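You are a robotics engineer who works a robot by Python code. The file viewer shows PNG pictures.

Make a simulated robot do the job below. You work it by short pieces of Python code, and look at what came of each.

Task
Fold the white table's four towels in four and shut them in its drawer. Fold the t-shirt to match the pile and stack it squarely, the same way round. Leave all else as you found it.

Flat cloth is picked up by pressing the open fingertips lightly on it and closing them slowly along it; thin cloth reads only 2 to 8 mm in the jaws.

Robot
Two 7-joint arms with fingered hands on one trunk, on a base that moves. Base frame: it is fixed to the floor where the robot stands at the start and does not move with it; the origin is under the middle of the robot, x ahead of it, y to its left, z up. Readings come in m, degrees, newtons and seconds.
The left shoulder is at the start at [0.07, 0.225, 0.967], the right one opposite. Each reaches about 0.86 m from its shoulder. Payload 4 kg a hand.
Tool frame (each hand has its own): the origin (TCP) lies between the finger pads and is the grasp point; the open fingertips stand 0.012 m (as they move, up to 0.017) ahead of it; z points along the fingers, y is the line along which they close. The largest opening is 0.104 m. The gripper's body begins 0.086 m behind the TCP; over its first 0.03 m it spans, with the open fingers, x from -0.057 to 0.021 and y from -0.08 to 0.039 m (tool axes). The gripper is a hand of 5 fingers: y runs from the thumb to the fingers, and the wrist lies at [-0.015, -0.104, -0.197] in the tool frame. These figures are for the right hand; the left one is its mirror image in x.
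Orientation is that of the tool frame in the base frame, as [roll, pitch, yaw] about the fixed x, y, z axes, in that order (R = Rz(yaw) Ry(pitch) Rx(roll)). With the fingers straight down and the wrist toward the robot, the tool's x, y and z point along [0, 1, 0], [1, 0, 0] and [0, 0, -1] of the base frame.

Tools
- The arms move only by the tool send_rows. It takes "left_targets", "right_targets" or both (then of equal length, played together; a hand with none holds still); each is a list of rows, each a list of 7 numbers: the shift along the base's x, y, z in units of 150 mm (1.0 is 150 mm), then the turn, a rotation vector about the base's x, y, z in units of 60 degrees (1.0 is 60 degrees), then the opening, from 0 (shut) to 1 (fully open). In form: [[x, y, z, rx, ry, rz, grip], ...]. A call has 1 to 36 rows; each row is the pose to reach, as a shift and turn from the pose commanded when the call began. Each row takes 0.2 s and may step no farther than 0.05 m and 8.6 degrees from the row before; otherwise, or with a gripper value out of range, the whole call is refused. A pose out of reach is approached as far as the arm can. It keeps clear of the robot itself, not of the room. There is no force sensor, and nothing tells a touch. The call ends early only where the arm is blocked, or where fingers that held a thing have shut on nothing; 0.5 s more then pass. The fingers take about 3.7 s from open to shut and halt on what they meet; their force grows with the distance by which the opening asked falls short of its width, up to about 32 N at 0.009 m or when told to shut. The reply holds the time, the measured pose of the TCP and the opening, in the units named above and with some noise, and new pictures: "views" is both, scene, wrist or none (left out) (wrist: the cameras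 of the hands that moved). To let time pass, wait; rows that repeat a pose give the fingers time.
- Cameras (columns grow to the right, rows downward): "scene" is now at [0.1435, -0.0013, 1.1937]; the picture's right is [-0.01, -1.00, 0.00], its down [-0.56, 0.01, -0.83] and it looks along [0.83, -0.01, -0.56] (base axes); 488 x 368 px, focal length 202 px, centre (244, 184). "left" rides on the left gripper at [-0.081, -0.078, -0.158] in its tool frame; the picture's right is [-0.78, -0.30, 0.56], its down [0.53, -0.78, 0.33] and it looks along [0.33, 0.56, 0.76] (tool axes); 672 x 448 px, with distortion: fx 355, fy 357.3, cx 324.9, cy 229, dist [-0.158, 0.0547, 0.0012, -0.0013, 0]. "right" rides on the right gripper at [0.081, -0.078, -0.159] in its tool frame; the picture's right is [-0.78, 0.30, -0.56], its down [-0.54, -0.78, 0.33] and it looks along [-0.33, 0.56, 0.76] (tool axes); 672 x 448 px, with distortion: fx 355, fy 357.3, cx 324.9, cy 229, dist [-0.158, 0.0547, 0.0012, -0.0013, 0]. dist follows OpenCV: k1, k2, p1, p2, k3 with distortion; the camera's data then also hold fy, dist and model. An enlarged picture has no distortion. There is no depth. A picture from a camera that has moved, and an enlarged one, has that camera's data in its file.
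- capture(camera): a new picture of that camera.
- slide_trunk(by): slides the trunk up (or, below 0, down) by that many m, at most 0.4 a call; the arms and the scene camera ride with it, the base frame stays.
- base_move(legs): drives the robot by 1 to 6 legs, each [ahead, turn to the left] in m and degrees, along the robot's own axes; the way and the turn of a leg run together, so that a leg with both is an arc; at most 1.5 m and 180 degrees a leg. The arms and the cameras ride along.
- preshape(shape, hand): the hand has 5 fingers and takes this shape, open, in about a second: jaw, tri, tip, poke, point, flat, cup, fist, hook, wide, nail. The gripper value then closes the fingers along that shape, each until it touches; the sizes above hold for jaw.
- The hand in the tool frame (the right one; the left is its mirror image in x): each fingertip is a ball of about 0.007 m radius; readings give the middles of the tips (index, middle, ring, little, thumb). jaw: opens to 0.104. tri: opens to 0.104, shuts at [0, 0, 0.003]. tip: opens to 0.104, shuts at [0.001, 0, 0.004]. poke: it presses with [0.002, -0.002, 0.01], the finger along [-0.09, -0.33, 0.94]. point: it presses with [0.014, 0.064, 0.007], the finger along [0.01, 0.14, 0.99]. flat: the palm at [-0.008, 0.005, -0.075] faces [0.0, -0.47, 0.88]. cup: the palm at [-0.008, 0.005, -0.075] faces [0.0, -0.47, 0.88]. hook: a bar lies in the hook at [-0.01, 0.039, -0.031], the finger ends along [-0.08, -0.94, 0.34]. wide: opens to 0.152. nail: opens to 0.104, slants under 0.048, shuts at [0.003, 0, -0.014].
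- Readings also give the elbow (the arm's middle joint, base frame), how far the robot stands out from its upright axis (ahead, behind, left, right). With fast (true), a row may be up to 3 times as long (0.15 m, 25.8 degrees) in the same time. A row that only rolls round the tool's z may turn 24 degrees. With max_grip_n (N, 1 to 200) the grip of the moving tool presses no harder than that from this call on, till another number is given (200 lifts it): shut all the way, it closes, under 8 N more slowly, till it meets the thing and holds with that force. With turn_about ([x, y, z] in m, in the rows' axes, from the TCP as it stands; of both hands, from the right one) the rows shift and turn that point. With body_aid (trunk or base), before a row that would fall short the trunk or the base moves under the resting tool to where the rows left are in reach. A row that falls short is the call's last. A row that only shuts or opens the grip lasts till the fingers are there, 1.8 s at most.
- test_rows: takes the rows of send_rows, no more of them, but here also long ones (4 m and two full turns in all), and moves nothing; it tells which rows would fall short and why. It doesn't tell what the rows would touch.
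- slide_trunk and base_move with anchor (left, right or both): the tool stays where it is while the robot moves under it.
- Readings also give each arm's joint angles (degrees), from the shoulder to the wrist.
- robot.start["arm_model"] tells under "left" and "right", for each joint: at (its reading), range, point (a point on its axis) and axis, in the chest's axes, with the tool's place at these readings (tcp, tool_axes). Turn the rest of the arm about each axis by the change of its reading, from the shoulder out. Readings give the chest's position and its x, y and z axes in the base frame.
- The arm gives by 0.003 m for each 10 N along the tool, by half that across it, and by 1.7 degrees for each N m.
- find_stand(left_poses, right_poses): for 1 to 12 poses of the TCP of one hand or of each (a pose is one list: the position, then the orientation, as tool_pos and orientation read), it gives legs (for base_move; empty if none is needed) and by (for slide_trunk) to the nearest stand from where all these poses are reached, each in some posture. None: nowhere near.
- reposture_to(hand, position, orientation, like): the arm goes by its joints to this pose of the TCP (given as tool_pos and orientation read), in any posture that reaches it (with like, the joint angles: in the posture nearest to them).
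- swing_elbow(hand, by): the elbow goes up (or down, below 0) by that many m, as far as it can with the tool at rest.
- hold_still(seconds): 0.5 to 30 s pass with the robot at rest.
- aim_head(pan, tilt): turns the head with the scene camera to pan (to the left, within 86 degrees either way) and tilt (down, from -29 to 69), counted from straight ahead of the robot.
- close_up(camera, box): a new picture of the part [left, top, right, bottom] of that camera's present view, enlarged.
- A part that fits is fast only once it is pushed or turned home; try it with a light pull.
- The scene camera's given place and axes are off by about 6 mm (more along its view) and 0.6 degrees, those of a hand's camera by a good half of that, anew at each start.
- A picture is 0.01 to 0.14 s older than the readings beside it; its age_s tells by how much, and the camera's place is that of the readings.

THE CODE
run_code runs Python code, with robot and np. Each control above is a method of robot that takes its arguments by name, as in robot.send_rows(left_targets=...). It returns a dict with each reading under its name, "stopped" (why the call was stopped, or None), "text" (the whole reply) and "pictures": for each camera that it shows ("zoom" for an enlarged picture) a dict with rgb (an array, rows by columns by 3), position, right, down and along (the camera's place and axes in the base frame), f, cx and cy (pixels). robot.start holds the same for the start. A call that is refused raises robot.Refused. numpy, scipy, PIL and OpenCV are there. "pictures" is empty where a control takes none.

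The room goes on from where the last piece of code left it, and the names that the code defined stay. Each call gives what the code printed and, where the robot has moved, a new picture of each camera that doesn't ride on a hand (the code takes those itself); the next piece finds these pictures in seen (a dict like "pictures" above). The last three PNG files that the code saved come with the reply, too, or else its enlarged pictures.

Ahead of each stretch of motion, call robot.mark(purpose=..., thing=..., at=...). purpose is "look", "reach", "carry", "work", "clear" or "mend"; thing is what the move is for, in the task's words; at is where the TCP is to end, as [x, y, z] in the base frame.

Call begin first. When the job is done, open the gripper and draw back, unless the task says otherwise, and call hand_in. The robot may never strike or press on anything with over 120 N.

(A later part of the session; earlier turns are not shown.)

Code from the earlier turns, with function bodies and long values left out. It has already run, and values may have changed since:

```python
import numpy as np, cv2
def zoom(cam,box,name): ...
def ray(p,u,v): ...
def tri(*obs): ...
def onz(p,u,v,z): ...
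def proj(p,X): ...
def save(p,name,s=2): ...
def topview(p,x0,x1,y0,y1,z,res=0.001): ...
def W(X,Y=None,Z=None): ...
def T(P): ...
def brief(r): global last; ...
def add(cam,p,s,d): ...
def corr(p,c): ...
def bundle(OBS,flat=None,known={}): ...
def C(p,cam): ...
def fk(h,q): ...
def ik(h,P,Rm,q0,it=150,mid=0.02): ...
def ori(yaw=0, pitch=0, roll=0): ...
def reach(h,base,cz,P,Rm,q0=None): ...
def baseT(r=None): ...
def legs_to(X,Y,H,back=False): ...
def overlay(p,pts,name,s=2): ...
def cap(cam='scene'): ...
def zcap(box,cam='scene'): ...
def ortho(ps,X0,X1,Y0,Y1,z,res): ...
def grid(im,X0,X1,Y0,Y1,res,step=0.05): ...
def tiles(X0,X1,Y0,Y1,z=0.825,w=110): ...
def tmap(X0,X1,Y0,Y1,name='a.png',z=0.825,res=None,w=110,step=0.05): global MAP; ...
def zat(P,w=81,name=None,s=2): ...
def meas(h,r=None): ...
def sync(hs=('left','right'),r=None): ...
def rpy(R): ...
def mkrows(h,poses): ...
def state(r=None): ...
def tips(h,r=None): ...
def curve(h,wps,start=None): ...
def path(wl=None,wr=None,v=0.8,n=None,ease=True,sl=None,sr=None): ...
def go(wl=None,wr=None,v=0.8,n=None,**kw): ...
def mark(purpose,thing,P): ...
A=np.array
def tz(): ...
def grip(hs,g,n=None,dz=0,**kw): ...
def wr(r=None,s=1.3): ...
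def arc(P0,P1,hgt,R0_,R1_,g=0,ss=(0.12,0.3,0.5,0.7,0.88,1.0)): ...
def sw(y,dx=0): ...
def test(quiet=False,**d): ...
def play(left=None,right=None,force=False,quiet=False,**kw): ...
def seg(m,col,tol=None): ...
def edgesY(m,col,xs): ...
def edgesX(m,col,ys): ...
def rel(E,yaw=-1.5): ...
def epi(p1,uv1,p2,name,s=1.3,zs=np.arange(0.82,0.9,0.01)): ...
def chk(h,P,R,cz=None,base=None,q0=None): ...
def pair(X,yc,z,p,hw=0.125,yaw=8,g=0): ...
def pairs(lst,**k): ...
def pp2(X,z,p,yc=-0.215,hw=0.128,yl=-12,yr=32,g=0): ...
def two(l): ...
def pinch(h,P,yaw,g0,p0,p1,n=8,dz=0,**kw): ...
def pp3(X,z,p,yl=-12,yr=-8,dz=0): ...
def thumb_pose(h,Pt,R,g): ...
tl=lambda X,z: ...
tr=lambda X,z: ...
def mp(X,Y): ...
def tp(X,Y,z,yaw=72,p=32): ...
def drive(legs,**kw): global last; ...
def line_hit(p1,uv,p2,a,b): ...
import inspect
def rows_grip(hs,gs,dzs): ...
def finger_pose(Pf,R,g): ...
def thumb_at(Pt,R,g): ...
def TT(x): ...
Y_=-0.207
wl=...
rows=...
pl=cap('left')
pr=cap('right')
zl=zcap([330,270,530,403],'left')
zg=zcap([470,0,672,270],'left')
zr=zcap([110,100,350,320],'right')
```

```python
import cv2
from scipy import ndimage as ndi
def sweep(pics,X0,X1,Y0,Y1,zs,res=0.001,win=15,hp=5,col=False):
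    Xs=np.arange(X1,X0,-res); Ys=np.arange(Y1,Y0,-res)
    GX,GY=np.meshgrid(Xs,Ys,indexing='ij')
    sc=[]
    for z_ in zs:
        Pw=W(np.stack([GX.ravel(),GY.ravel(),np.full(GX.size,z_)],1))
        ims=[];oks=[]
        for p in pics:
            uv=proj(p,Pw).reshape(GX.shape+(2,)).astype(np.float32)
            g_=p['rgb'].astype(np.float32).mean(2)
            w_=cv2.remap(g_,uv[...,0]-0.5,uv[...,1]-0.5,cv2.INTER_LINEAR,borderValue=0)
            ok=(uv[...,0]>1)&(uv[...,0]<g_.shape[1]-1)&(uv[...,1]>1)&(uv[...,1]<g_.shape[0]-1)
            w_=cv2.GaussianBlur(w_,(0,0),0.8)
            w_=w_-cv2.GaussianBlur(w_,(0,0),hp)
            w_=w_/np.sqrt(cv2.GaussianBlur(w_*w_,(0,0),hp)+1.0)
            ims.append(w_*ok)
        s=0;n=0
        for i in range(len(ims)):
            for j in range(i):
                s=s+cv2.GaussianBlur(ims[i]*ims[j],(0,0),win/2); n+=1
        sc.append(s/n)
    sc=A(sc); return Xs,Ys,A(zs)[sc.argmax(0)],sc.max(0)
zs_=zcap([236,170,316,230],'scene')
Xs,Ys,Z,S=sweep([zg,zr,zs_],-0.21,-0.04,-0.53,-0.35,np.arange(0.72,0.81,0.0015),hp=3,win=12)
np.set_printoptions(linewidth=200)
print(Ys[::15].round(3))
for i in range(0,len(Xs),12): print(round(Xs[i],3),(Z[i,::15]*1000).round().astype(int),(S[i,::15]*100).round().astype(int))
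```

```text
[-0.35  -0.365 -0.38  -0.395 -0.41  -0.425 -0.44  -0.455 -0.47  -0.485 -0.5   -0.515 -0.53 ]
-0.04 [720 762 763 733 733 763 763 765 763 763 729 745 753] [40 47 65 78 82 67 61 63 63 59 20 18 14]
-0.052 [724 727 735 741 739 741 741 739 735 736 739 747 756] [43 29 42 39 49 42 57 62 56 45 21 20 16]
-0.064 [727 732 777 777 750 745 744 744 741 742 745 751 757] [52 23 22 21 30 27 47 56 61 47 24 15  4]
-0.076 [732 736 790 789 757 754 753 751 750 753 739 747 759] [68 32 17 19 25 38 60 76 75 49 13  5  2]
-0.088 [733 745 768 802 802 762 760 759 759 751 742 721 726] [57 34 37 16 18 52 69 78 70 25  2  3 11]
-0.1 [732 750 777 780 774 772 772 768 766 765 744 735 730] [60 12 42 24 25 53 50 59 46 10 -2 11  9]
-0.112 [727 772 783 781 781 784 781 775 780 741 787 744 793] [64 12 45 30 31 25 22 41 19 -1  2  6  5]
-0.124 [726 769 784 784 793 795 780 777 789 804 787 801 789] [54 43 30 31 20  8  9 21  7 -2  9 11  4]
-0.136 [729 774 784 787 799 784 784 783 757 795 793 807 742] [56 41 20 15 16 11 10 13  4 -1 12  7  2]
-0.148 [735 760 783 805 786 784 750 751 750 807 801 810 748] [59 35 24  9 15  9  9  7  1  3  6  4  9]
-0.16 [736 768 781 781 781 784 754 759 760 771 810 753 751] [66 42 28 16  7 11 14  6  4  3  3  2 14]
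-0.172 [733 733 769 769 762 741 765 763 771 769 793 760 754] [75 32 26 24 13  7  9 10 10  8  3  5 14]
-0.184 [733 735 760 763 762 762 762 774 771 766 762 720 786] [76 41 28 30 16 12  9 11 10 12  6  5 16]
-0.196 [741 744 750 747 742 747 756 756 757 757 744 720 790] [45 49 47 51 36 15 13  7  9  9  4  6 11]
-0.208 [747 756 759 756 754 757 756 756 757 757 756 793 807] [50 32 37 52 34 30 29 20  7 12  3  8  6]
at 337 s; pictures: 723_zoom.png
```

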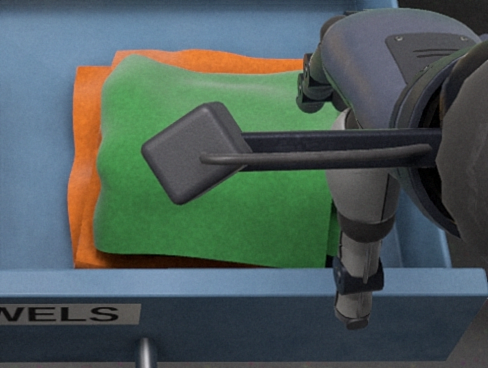

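```python
Rg=ori(90,-20); print(Rg.round(2))
mark('mend','green towel',A([-0.128,-0.388,0.76]))
Pf=A([-0.122,-0.352,0.7485])
e=finger_pose(Pf+A([-0.012,0,0]),Rg,0.56)
print(e[0])
wr_=[(A([-0.19,-0.44,0.885]),ori(40,-8),0.75),(e[0]+A([0,0,0.075]),ori(85,-18),0.58),(e[0]+A([0,0,0.03]),Rg,0.56),e]
pp=path(None,wr_,v=0.7)
print(len(pp['right']),test(**pp))
```

```text
[[-1.    0.   -0.  ]
 [ 0.    0.94 -0.34]
 [ 0.   -0.34 -0.94]]
[-0.134  -0.3846  0.7646]
17 True
at 337 s; pictures: scene
```

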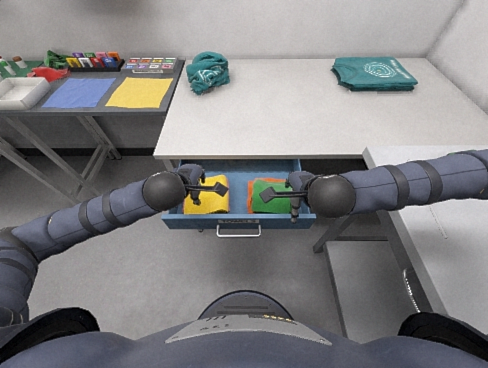

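```python
r=play(**pp,views='wrist')
print(tips('right'))
save(r['pictures']['right'],'b.png',1.3)
save(zcap([440,0,672,270],'left'),'a.png',1.3)
pz=zat(A([-0.12,-0.40,0.75]),100,'z.png')
```

```text
left [-0.1903 -0.2068  0.865 ] err mm [-0.3  0.2  0. ] deg 0.1 w 0.0563 elb [-0.4   0.1   0.98] q [38, 44, -61, 133, 16, -91, 69]
right [-0.1338 -0.3838  0.7644] err mm [ 0.2  0.8 -0.2] deg 0.2 w 0.0588 elb [-0.26 -0.66  1.11] q [79, 19, -108, 80, 92, -52, -31]
t 340.9 cz 1.174 stopped None
[[-0.14   -0.3514  0.7483]
 [-0.1221 -0.3518  0.7483]
 [-0.1065 -0.3487  0.7517]
 [-0.0915 -0.3428  0.762 ]
 [-0.1338 -0.4194  0.7734]]
at 341 s; pictures: scene, b.png, a.png, z.png
```

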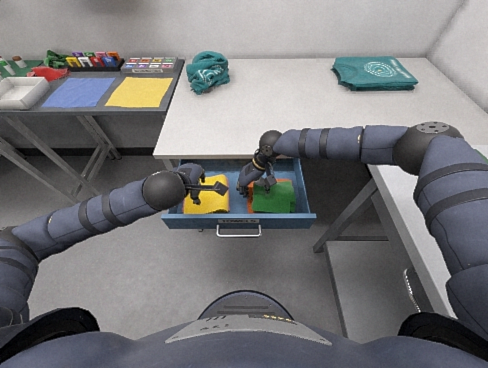

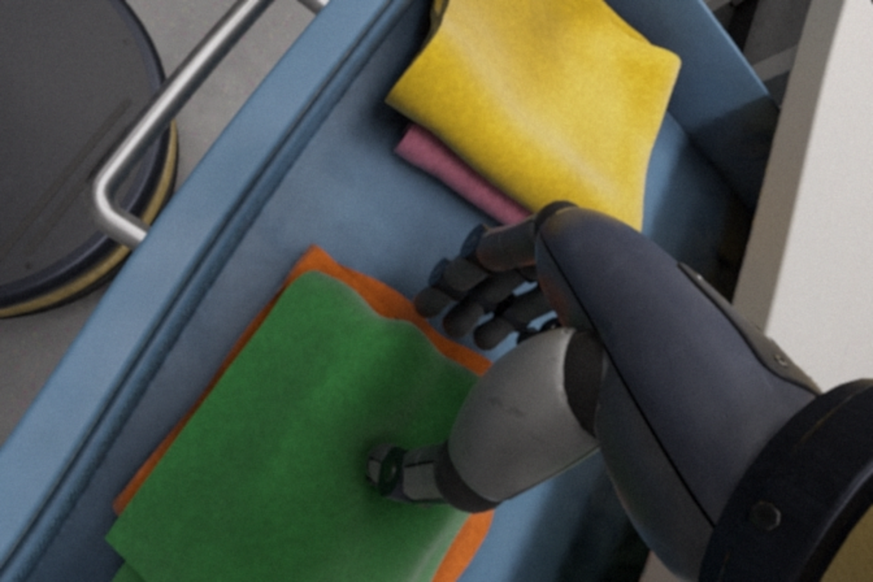

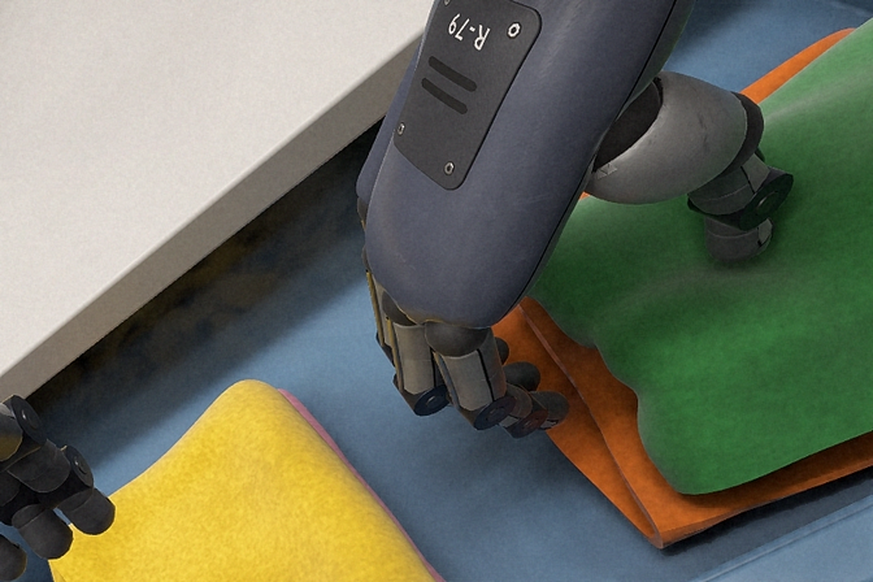

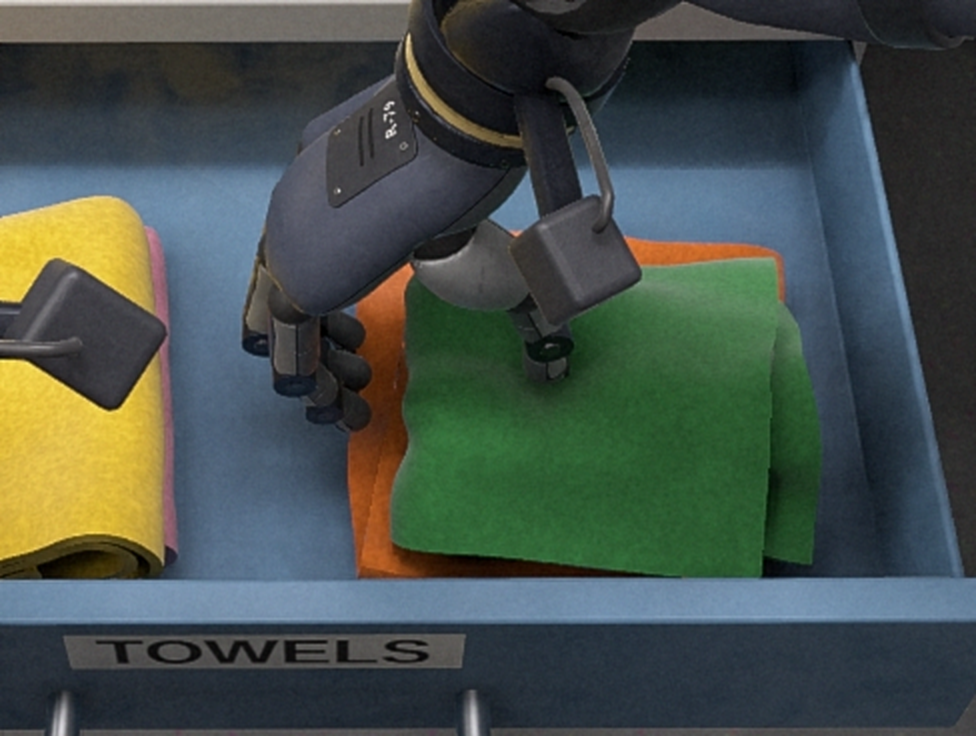

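```python
rows=[]
gs=[0.51,0.46,0.41,0.36,0.31,0.26,0.21,0.16,0.11]
for i,g in enumerate(gs):
    s=(i+1)/len(gs)
    rows.append(finger_pose([-0.134,-0.352-0.041*s,0.7475+0.004*s*s],Rg,g))
Pe=rows[-1][0]
rows+=[(Pe+A([0,0,0.002]),Rg,0.05),(Pe+A([0,0,0.004]),Rg,0.0)]
r=play(right=rows,views='wrist',max_grip_n=10)
print(tips('right'))
save(r['pictures']['right'],'b.png',1.3)
save(zcap([440,0,672,270],'left'),'a.png',1.3)
pz=zat(A([-0.12,-0.40,0.75]),100,'z.png')
```

```text
left [-0.1903 -0.2068  0.8649] err mm [-0.3  0.2 -0.1] deg 0.1 w 0.0563 elb [-0.4   0.1   0.99] q [38, 44, -61, 133, 16, -91, 69]
right [-0.1341 -0.4034  0.764 ] err mm [-0.1  0.2  0.4] deg 0.3 w 0.0142 elb [-0.27 -0.68  1.11] q [80, 22, -109, 82, 93, -51, -32]
t 343.4 cz 1.1754 stopped None
[[-0.1407 -0.3931  0.7555]
 [-0.1229 -0.3913  0.7567]
 [-0.1073 -0.3953  0.7599]
 [-0.0897 -0.3905  0.7716]
 [-0.1343 -0.4171  0.7671]]
at 343 s; pictures: scene, b.png, a.png, z.png
```

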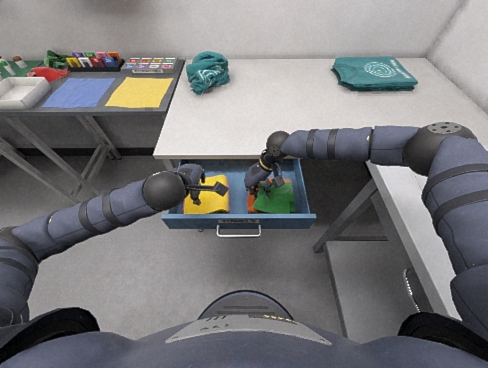

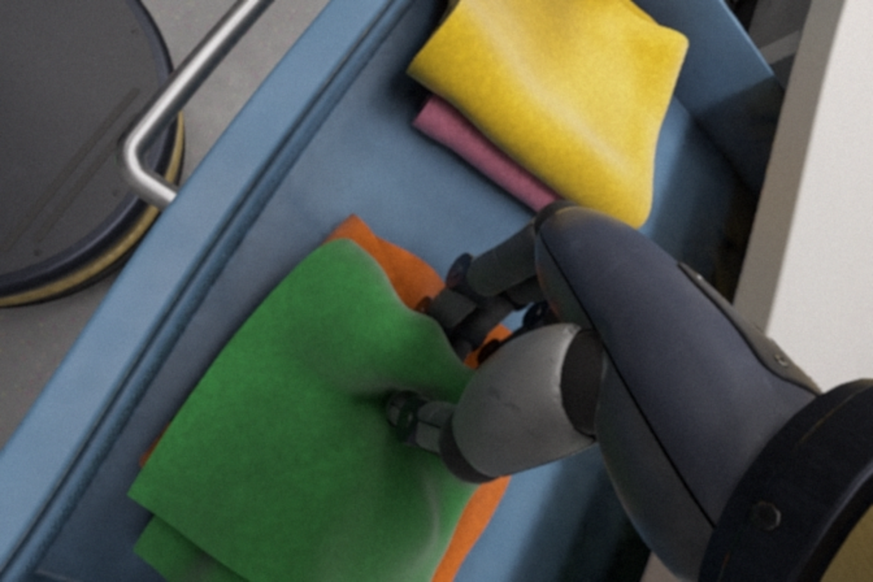

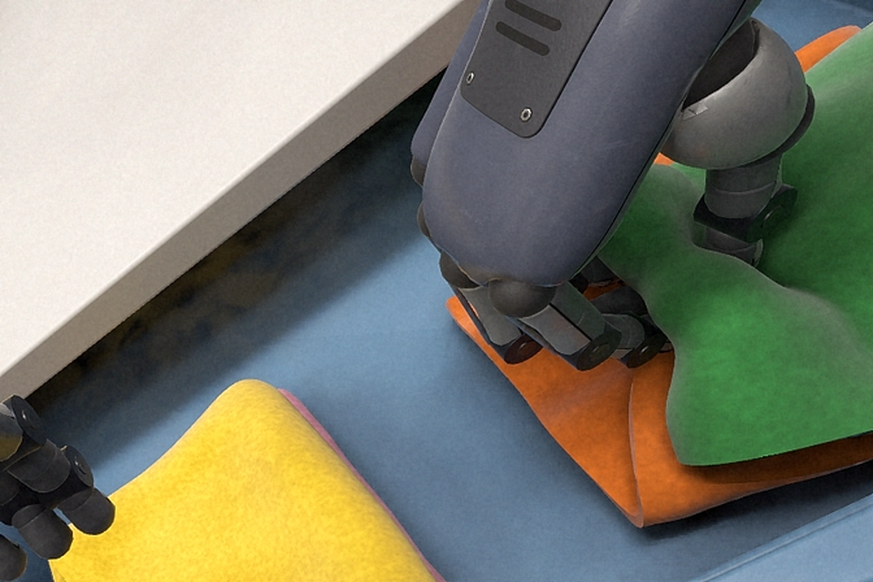

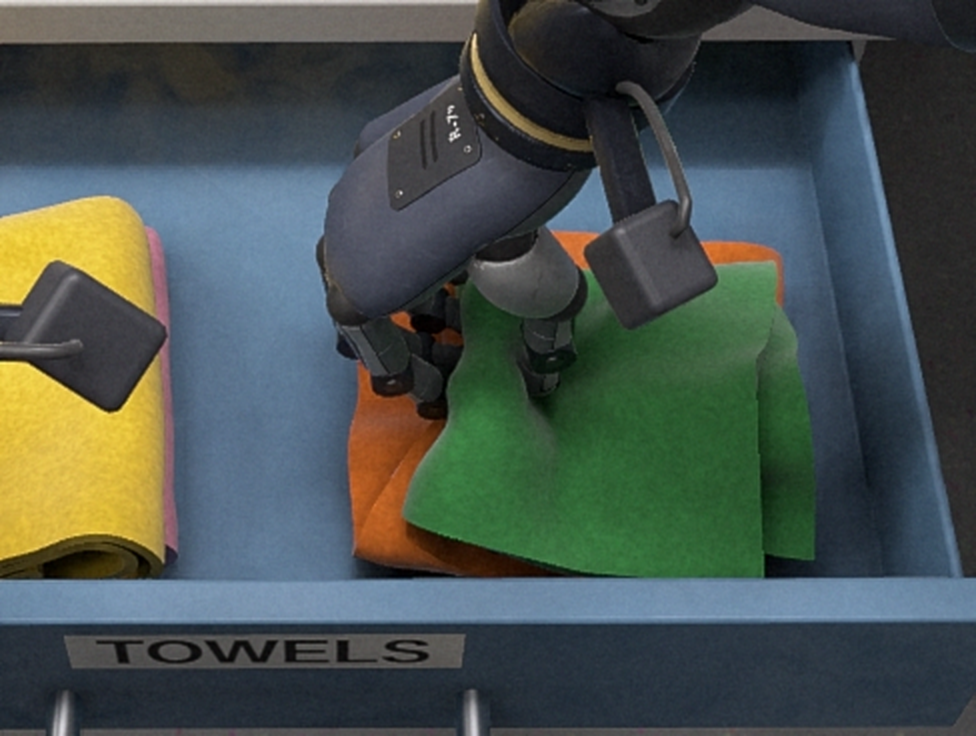

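```python
wr_=[(A([-0.132,-0.408,0.80]),ori(90,-16),0),(A([-0.127,-0.44,0.85]),ori(90,-8),0),(A([-0.122,-0.475,0.882]),ori(90,0),0)]
r=go(None,wr_,n=8,views='wrist')
save(r['pictures']['right'],'b.png',1.3)
pl=cap('left'); save(pl,'a.png',1.3)
pz=zat(A([-0.12,-0.43,0.78]),100,'z.png')
```

```text
left [-0.1902 -0.2067  0.8648] err mm [-0.2  0.3 -0.2] deg 0.1 w 0.0563 elb [-0.41  0.1   0.99] q [38, 44, -61, 133, 16, -91, 69]
right [-0.1218 -0.4754  0.8817] err mm [ 0.2 -0.4 -0.3] deg 0.3 w 0.0137 elb [-0.33 -0.79  1.14] q [81, 45, -94, 92, 113, -55, -54]
t 345.4 cz 1.176 stopped None
at 347 s; pictures: scene, b.png, a.png, z.png
```

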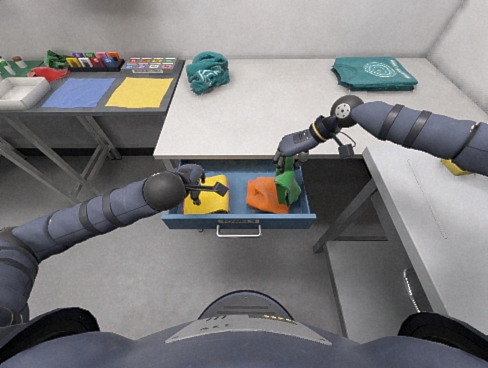

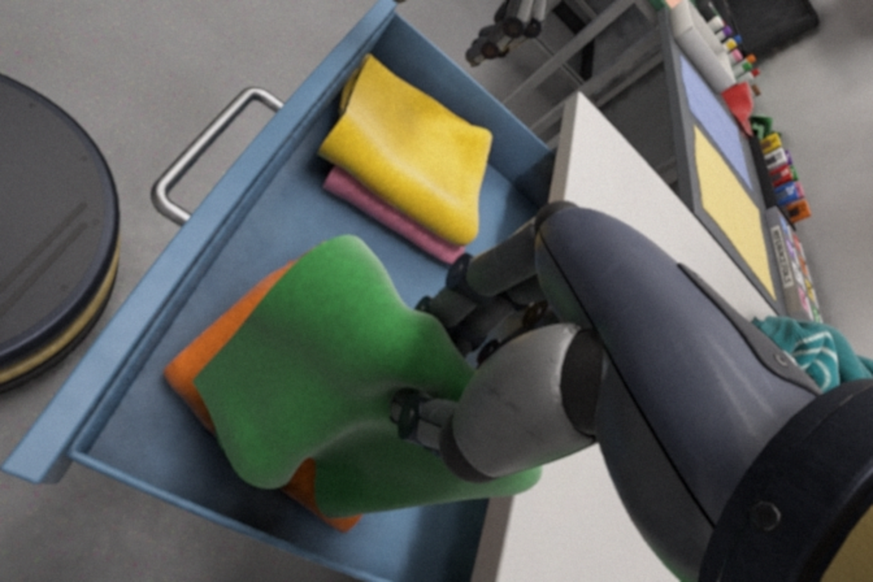

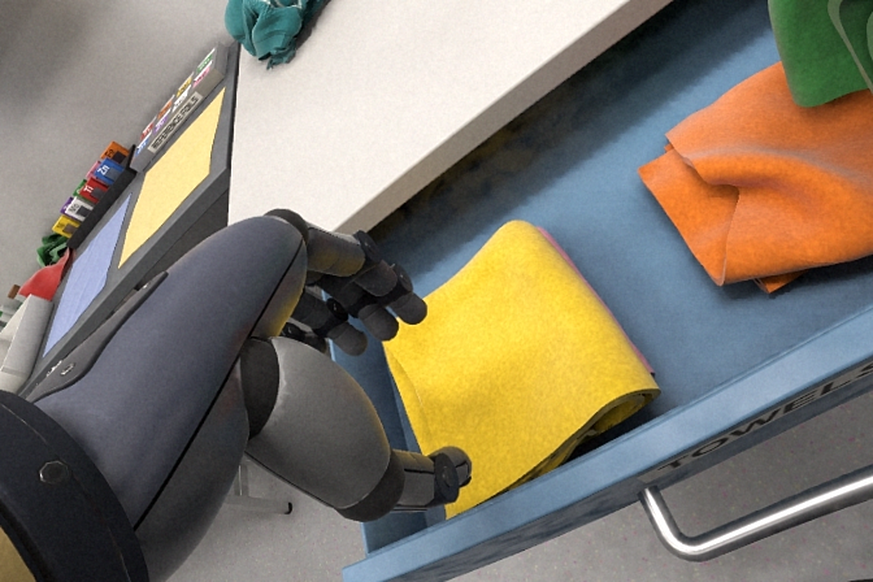

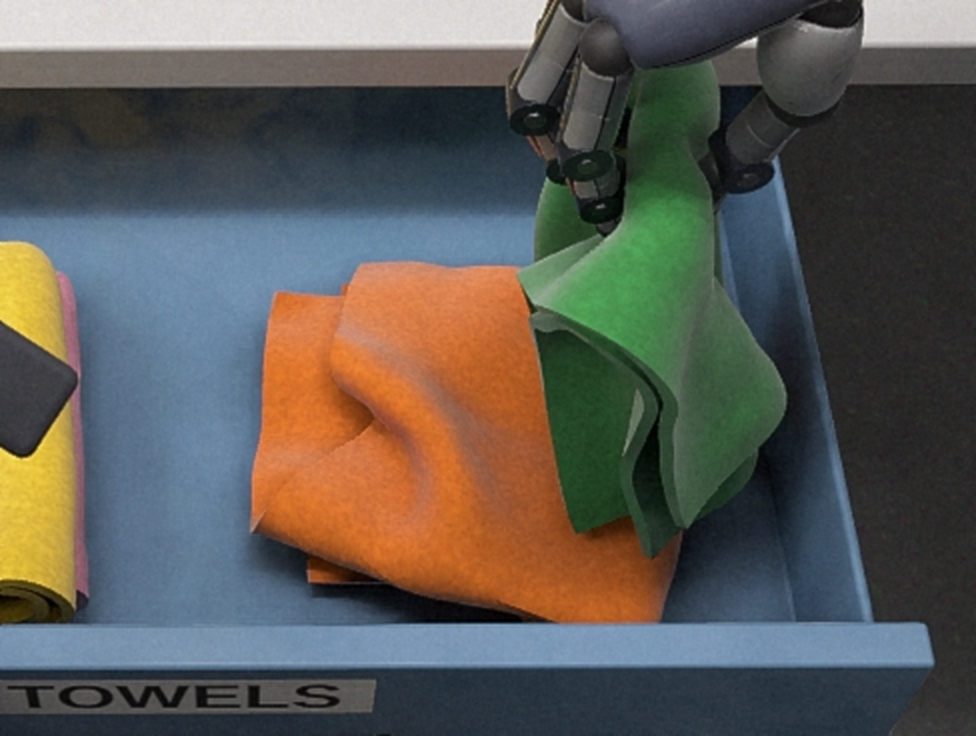

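```python
zl=zcap([470,40,672,240],'left'); save(zl,'a.png',1.5)
pz=zat(A([-0.12,-0.41,0.74]),61,'z.png')
m=tmap(-0.24,-0.01,-0.56,-0.28,'m.png',z=0.735,step=0.02,w=81)
```

```text
at 347 s; pictures: a.png, z.png, m.png
```

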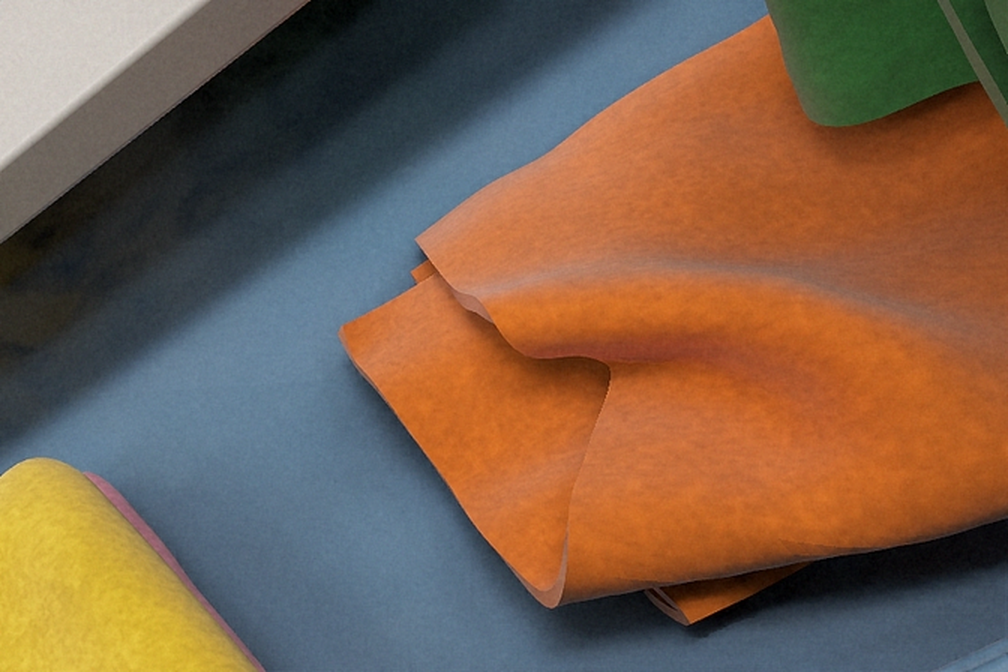

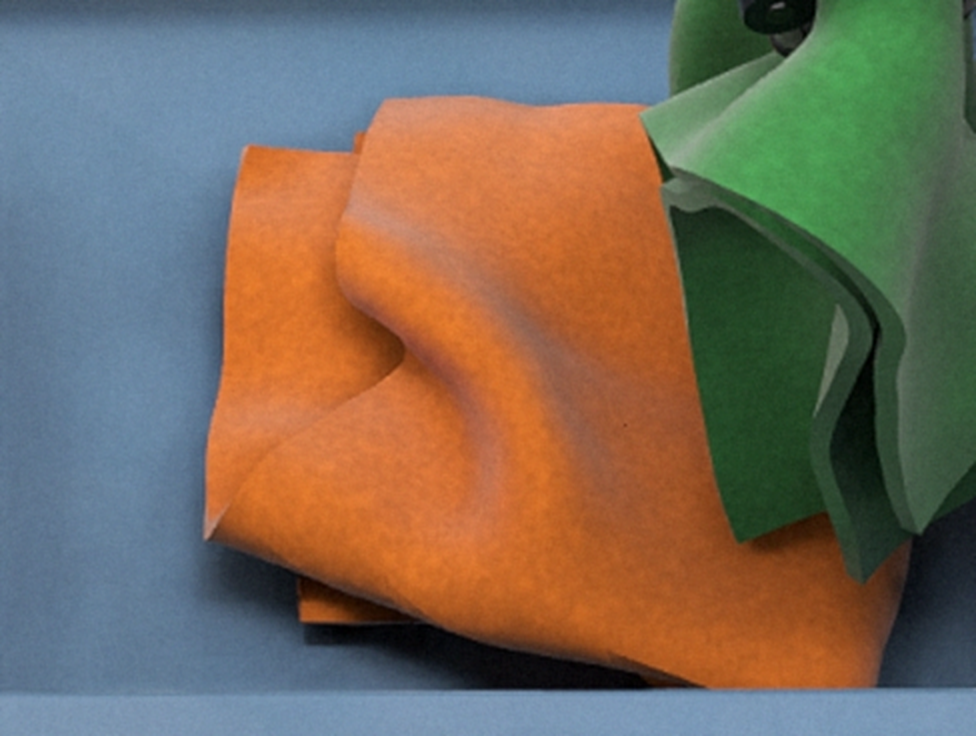

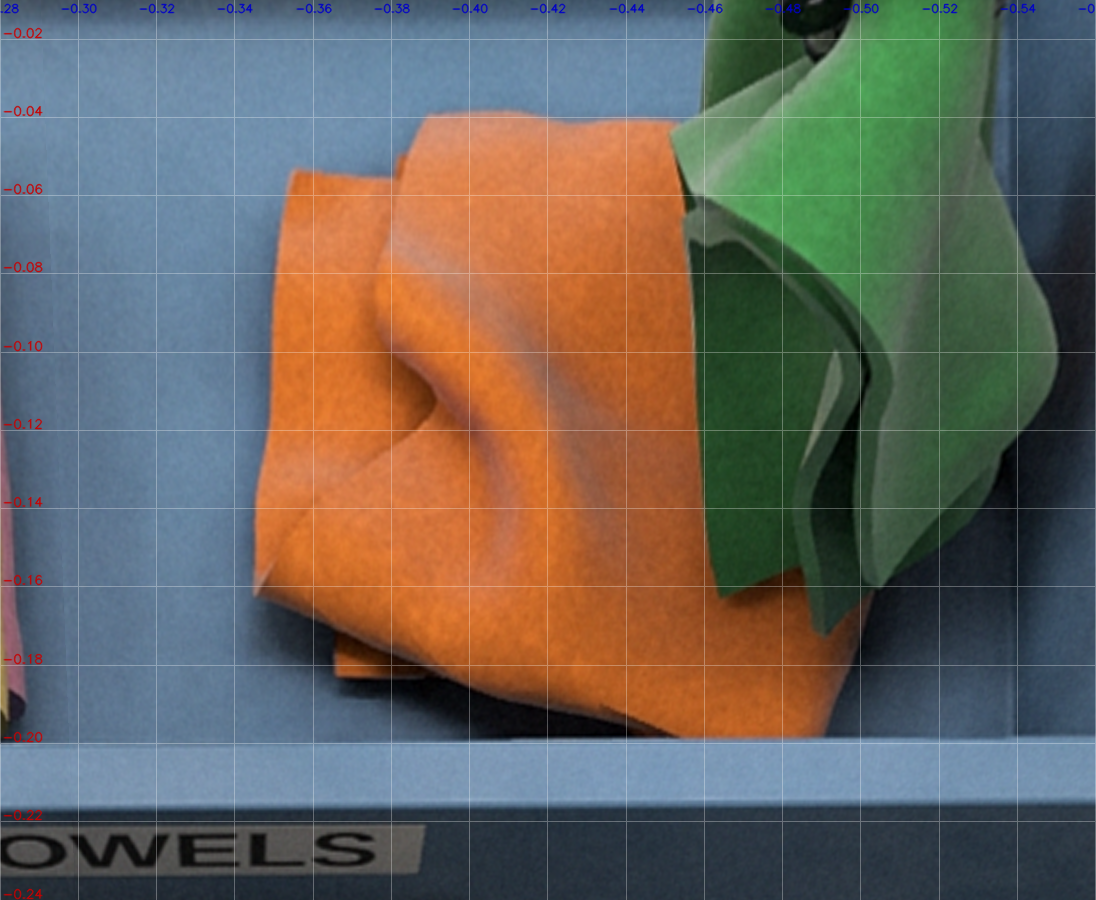

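```python
print('corner top pair',TT(tri((pz,208/2,540/2),(zl,552/1.5,606/1.5))))
print('corner low pair',TT(tri((pz,300/2,624/2),(zl,690/1.5,625/1.5))))
print('far-left L2',TT(tri((pz,245/2,146/2),(zl,340/1.5,328/1.5))))
print('far-left L1',TT(tri((pz,385/2,99/2),(zl,416/1.5,240/1.5))))
print('notch',TT(tri((pz,404/2,355/2),(zl,610/1.5,366/1.5))))
Rt=ori(-90,24)
Pt=A([-0.162,-0.354,0.727])
wl=[(A([-0.175,-0.27,0.86]),ori(-45,14),0.62),thumb_at(Pt+A([0,0.005,0.07]),ori(-86,24),0.65),thumb_at(Pt+A([0,0,0.03]),Rt,0.65)]
wr_=[(A([-0.122,-0.485,0.885]),ori(90,0),0),(A([-0.12,-0.50,0.887]),ori(90,0),0),(A([-0.12,-0.505,0.887]),ori(90,0),0)]
pp=path(wl,wr_,v=0.7); print(test(**pp))
```

```text
corner top pair (array([-0.1606, -0.3457,  0.7316]), [0.0002, 0.0002])
corner low pair (array([-0.1765, -0.3664,  0.7217]), [0.0002, 0.0002])
far-left L2 (array([-0.0519, -0.3545,  0.7329]), [0.0003, 0.0003])
far-left L1 (array([-0.0284, -0.3901,  0.72  ]), [0.0001, 0.0001])
notch (array([-0.1156, -0.3908,  0.7388]), [0.0003, 0.0003])
True
at 347 s; pictures: scene
```

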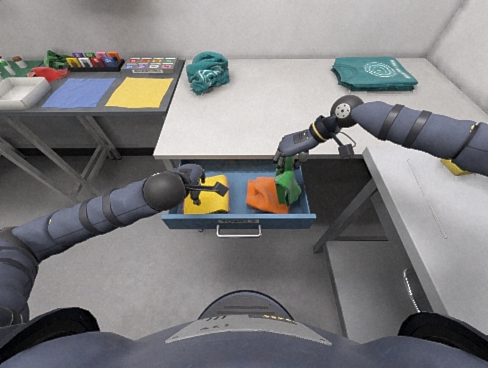

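```python
mark('mend','orange towel',A([-0.18,-0.388,0.745]))
Pt=A([-0.152,-0.353,0.7255])
wl=[(A([-0.175,-0.27,0.86]),ori(-45,14),0.62),thumb_at(Pt+A([0,0.005,0.07]),ori(-86,24),0.65),thumb_at(Pt+A([0,0,0.025]),Rt,0.65),thumb_at(Pt,Rt,0.65)]
wr_=[(A([-0.122,-0.485,0.885]),ori(90,0),0),(A([-0.12,-0.50,0.887]),ori(90,0),0),(A([-0.12,-0.505,0.887]),ori(90,0),0),(A([-0.12,-0.505,0.887]),ori(90,0),0)]
r=go(wl,wr_,v=0.7,views='none')
print(tips('left')[4])
pz=zat(A([-0.12,-0.41,0.74]),81,'z.png')
r=go([thumb_at(A([-0.182,-0.354,0.7255]),Rt,0.65)],None,n=5,views='wrist')
print(tips('left')[4])
save(r['pictures']['left'],'a.png',1.3)
pz=zat(A([-0.12,-0.41,0.74]),81,'z2.png')
```

```text
left [-0.1525 -0.3905  0.7454] err mm [-0.5 -0.5  0.2] deg 0.2 w 0.0651 elb [-0.34  0.    0.97] q [47, 26, -75, 76, 115, -40, -77]
right [-0.1202 -0.5051  0.8872] err mm [-0.2 -0.1  0.2] deg 0.3 w 0.0137 elb [-0.34 -0.8   1.14] q [81, 48, -93, 91, 115, -57, -58]
t 350.7 cz 1.1755 stopped None
[-0.1521 -0.3542  0.7257]
left [-0.1819 -0.3902  0.7452] err mm [ 0.1  0.8 -0. ] deg 0.2 w 0.0664 elb [-0.35  0.02  0.97] q [46, 29, -77, 83, 111, -36, -72]
right [-0.1202 -0.5049  0.8869] err mm [-0.2  0.1 -0.1] deg 0.3 w 0.0137 elb [-0.34 -0.8   1.14] q [81, 48, -93, 91, 115, -57, -58]
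t 353.1 cz 1.1755 stopped None
[-0.1822 -0.3533  0.7249]
at 353 s; pictures: scene, z.png, a.png, z2.png
```

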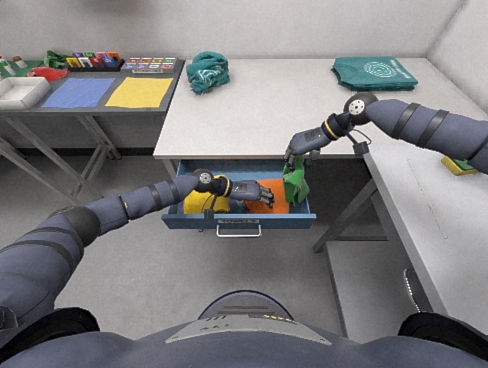

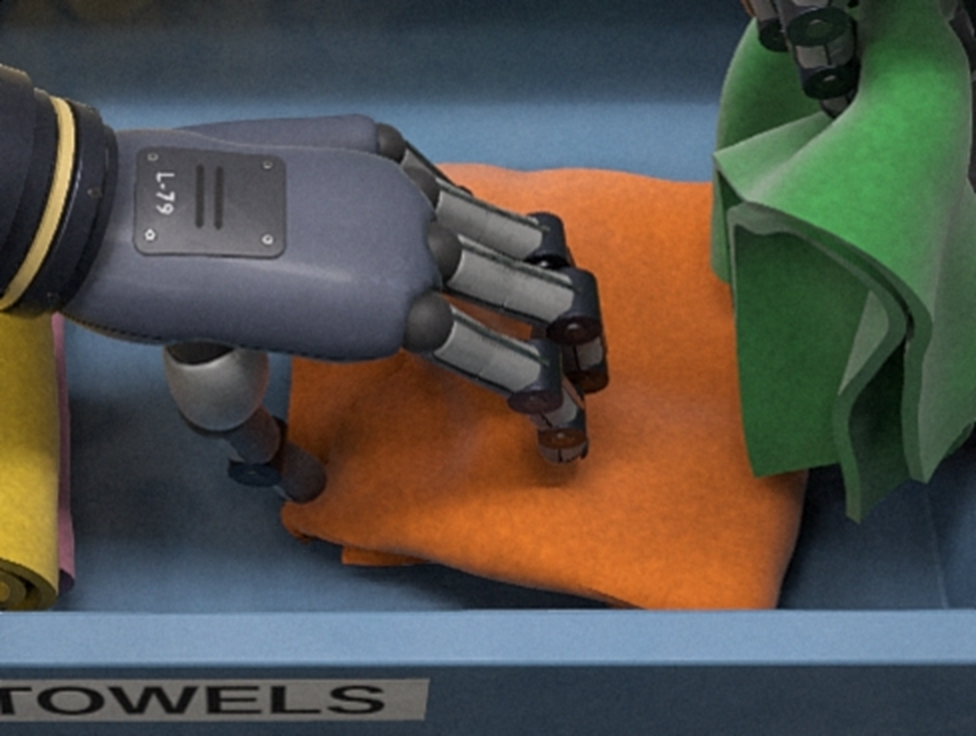

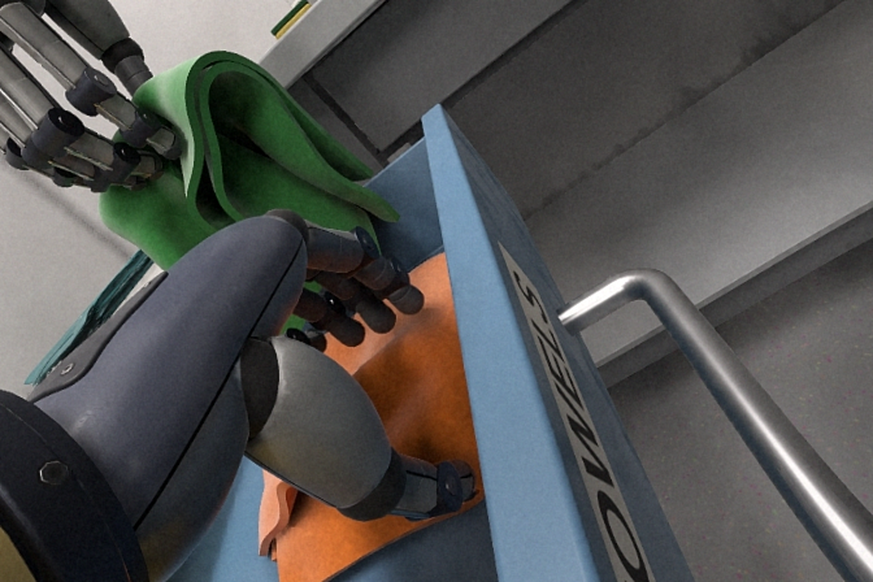

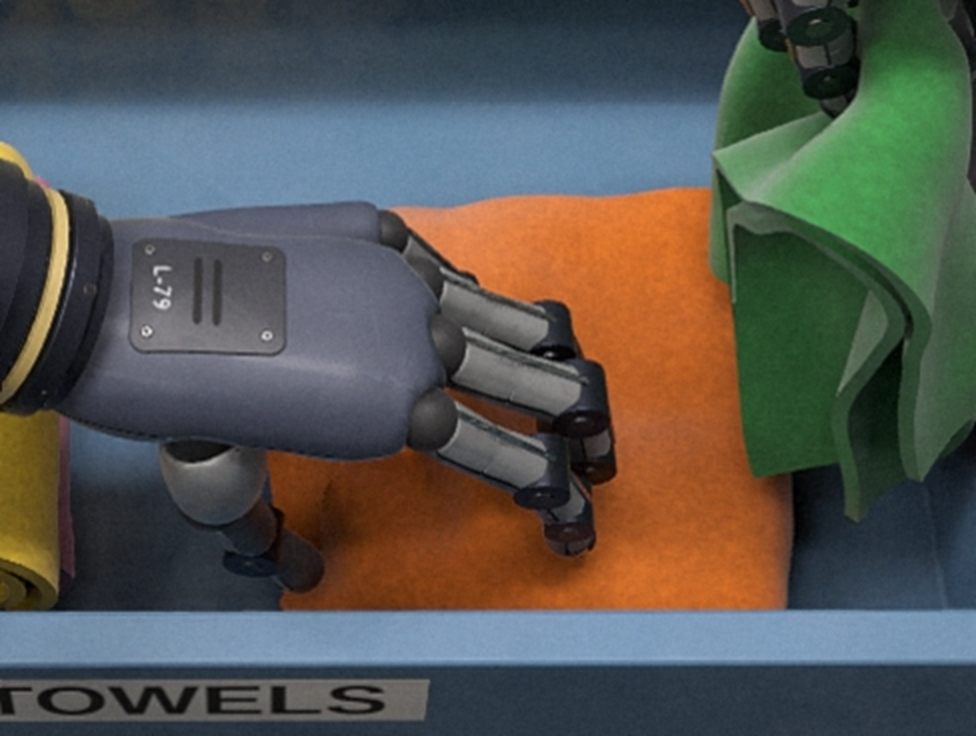

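```python
wl=[thumb_at(A([-0.178,-0.35,0.755]),Rt,0.65),(A([-0.165,-0.335,0.815]),ori(-80,12),0.65),(A([-0.15,-0.29,0.84]),ori(-70,4),0.65)]
r=go(wl,None,v=0.7,views='wrist')
pl=r['pictures']['left'];save(pl,'a.png',1.3)
pz=zat(A([-0.12,-0.41,0.74]),71,'z.png')
save(cap('right'),'b.png',1.3)
```

```text
left [-0.1498 -0.29    0.8407] err mm [0.2 0.  0.7] deg 0.1 w 0.0679 elb [-0.33  0.09  1.09] q [71, 43, -91, 105, 79, -39, -10]
right [-0.1201 -0.5048  0.8869] err mm [-0.1  0.2 -0.1] deg 0.3 w 0.0137 elb [-0.34 -0.8   1.14] q [81, 48, -93, 91, 115, -57, -58]
t 354.9 cz 1.1756 stopped None
at 355 s; pictures: scene, a.png, z.png, b.png
```

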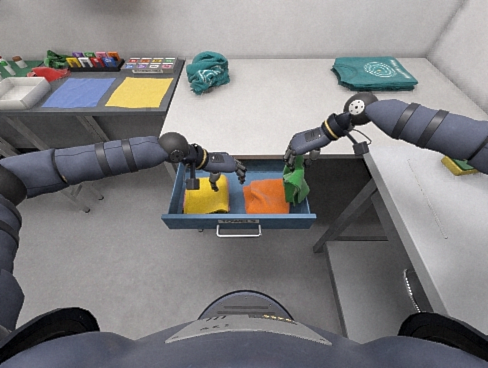

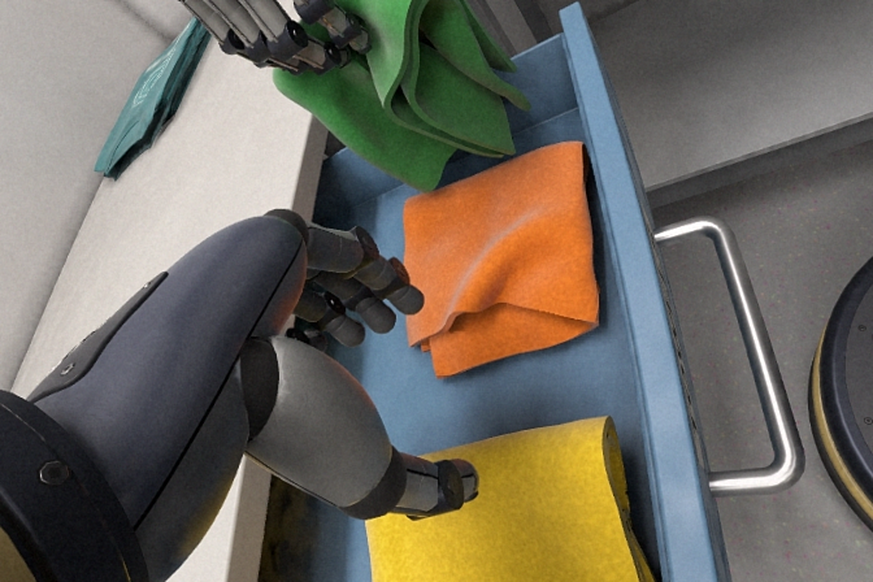

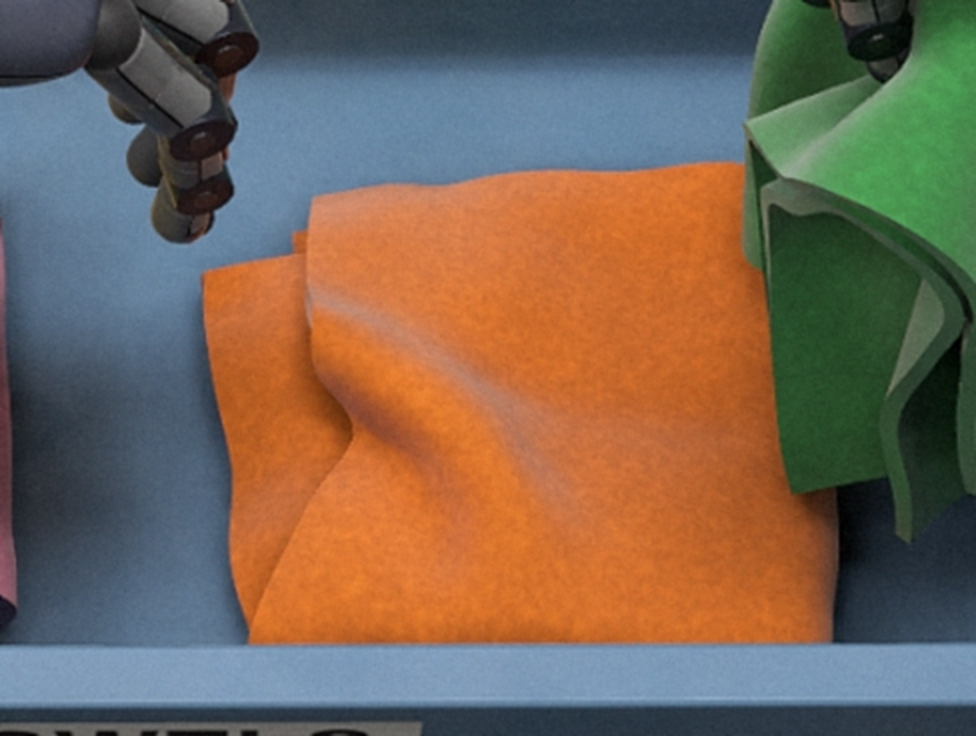

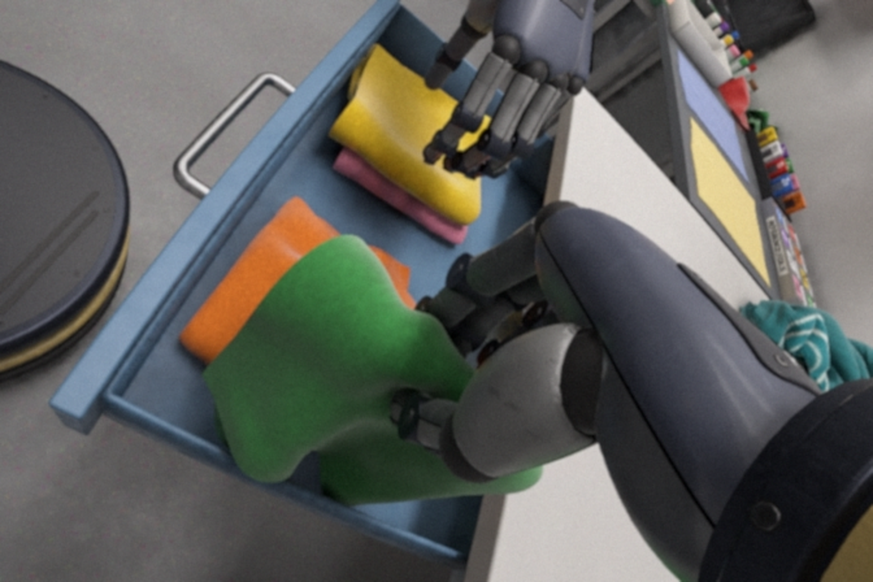

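```python
zl=zcap([290,95,500,305],'left'); save(zl,'a.png',1.5)
pz=zat(A([-0.10,-0.37,0.74]),41,'z.png')
```

```text
at 355 s; pictures: a.png, z.png
```

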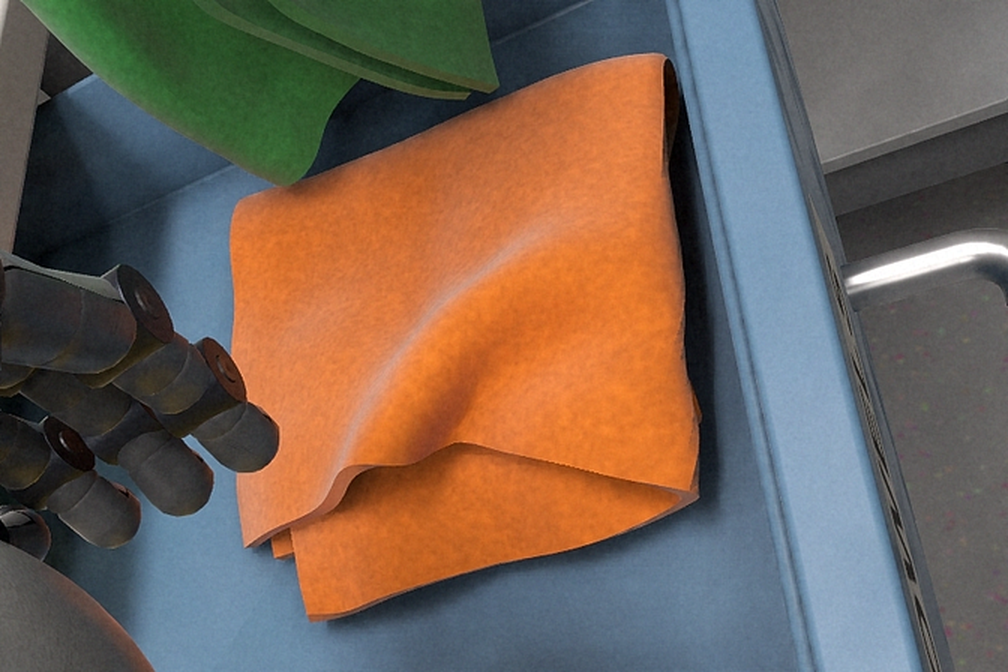

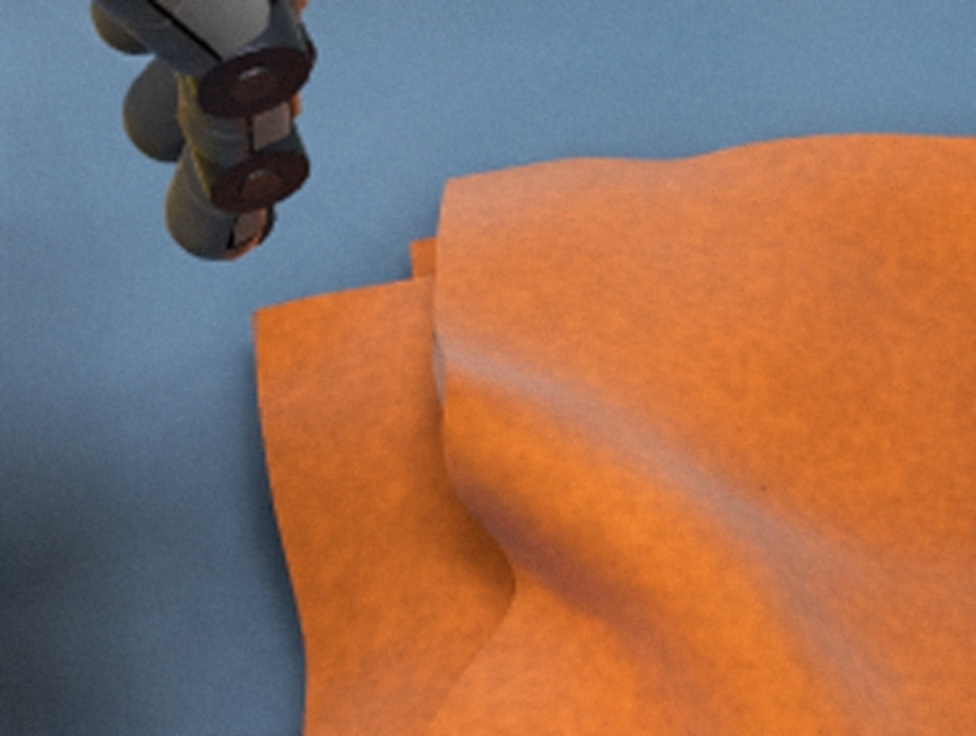

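```python
print('L1',TT(tri((pz,445/2,181/2),(zl,245/1.5,543/1.5))))
print('L2',TT(tri((pz,255/2,312/2),(zl,308/1.5,616/1.5))))
print('L3/4',TT(tri((pz,411/2,241/2),(zl,274/1.5,555/1.5))))
print('notch',TT(tri((pz,514/2,585/2),(zl,458/1.5,443/1.5))))
print('near-left',T(onz(zl,698/1.5,494/1.5,0.73)),'near-right',T(onz(zl,670/1.5,56/1.5,0.738)),'far-right',T(onz(zl,234/1.5,205/1.5,0.735)))
```

```text
L1 (array([-0.0553, -0.364 ,  0.7278]), [0.0002, 0.0002])
L2 (array([-0.0842, -0.3331,  0.7325]), [0.0004, 0.0004])
L3/4 (array([-0.0659, -0.3583,  0.7258]), [0.0002, 0.0002])
notch (array([-0.14  , -0.373 ,  0.7408]), [0.0001, 0.0001])
near-left [-0.2    -0.3473  0.73  ] near-right [-0.2142 -0.4835  0.738 ] far-right [-0.0479 -0.5034  0.735 ]
at 355 s; pictures: none, as the robot has not moved
```

```python
zl=zcap([200,0,430,160],'left'); save(zl,'a.png',1.5)
pz=zat(A([-0.12,-0.50,0.80]),71,'z.png')
```

```text
at 355 s; pictures: a.png, z.png
```

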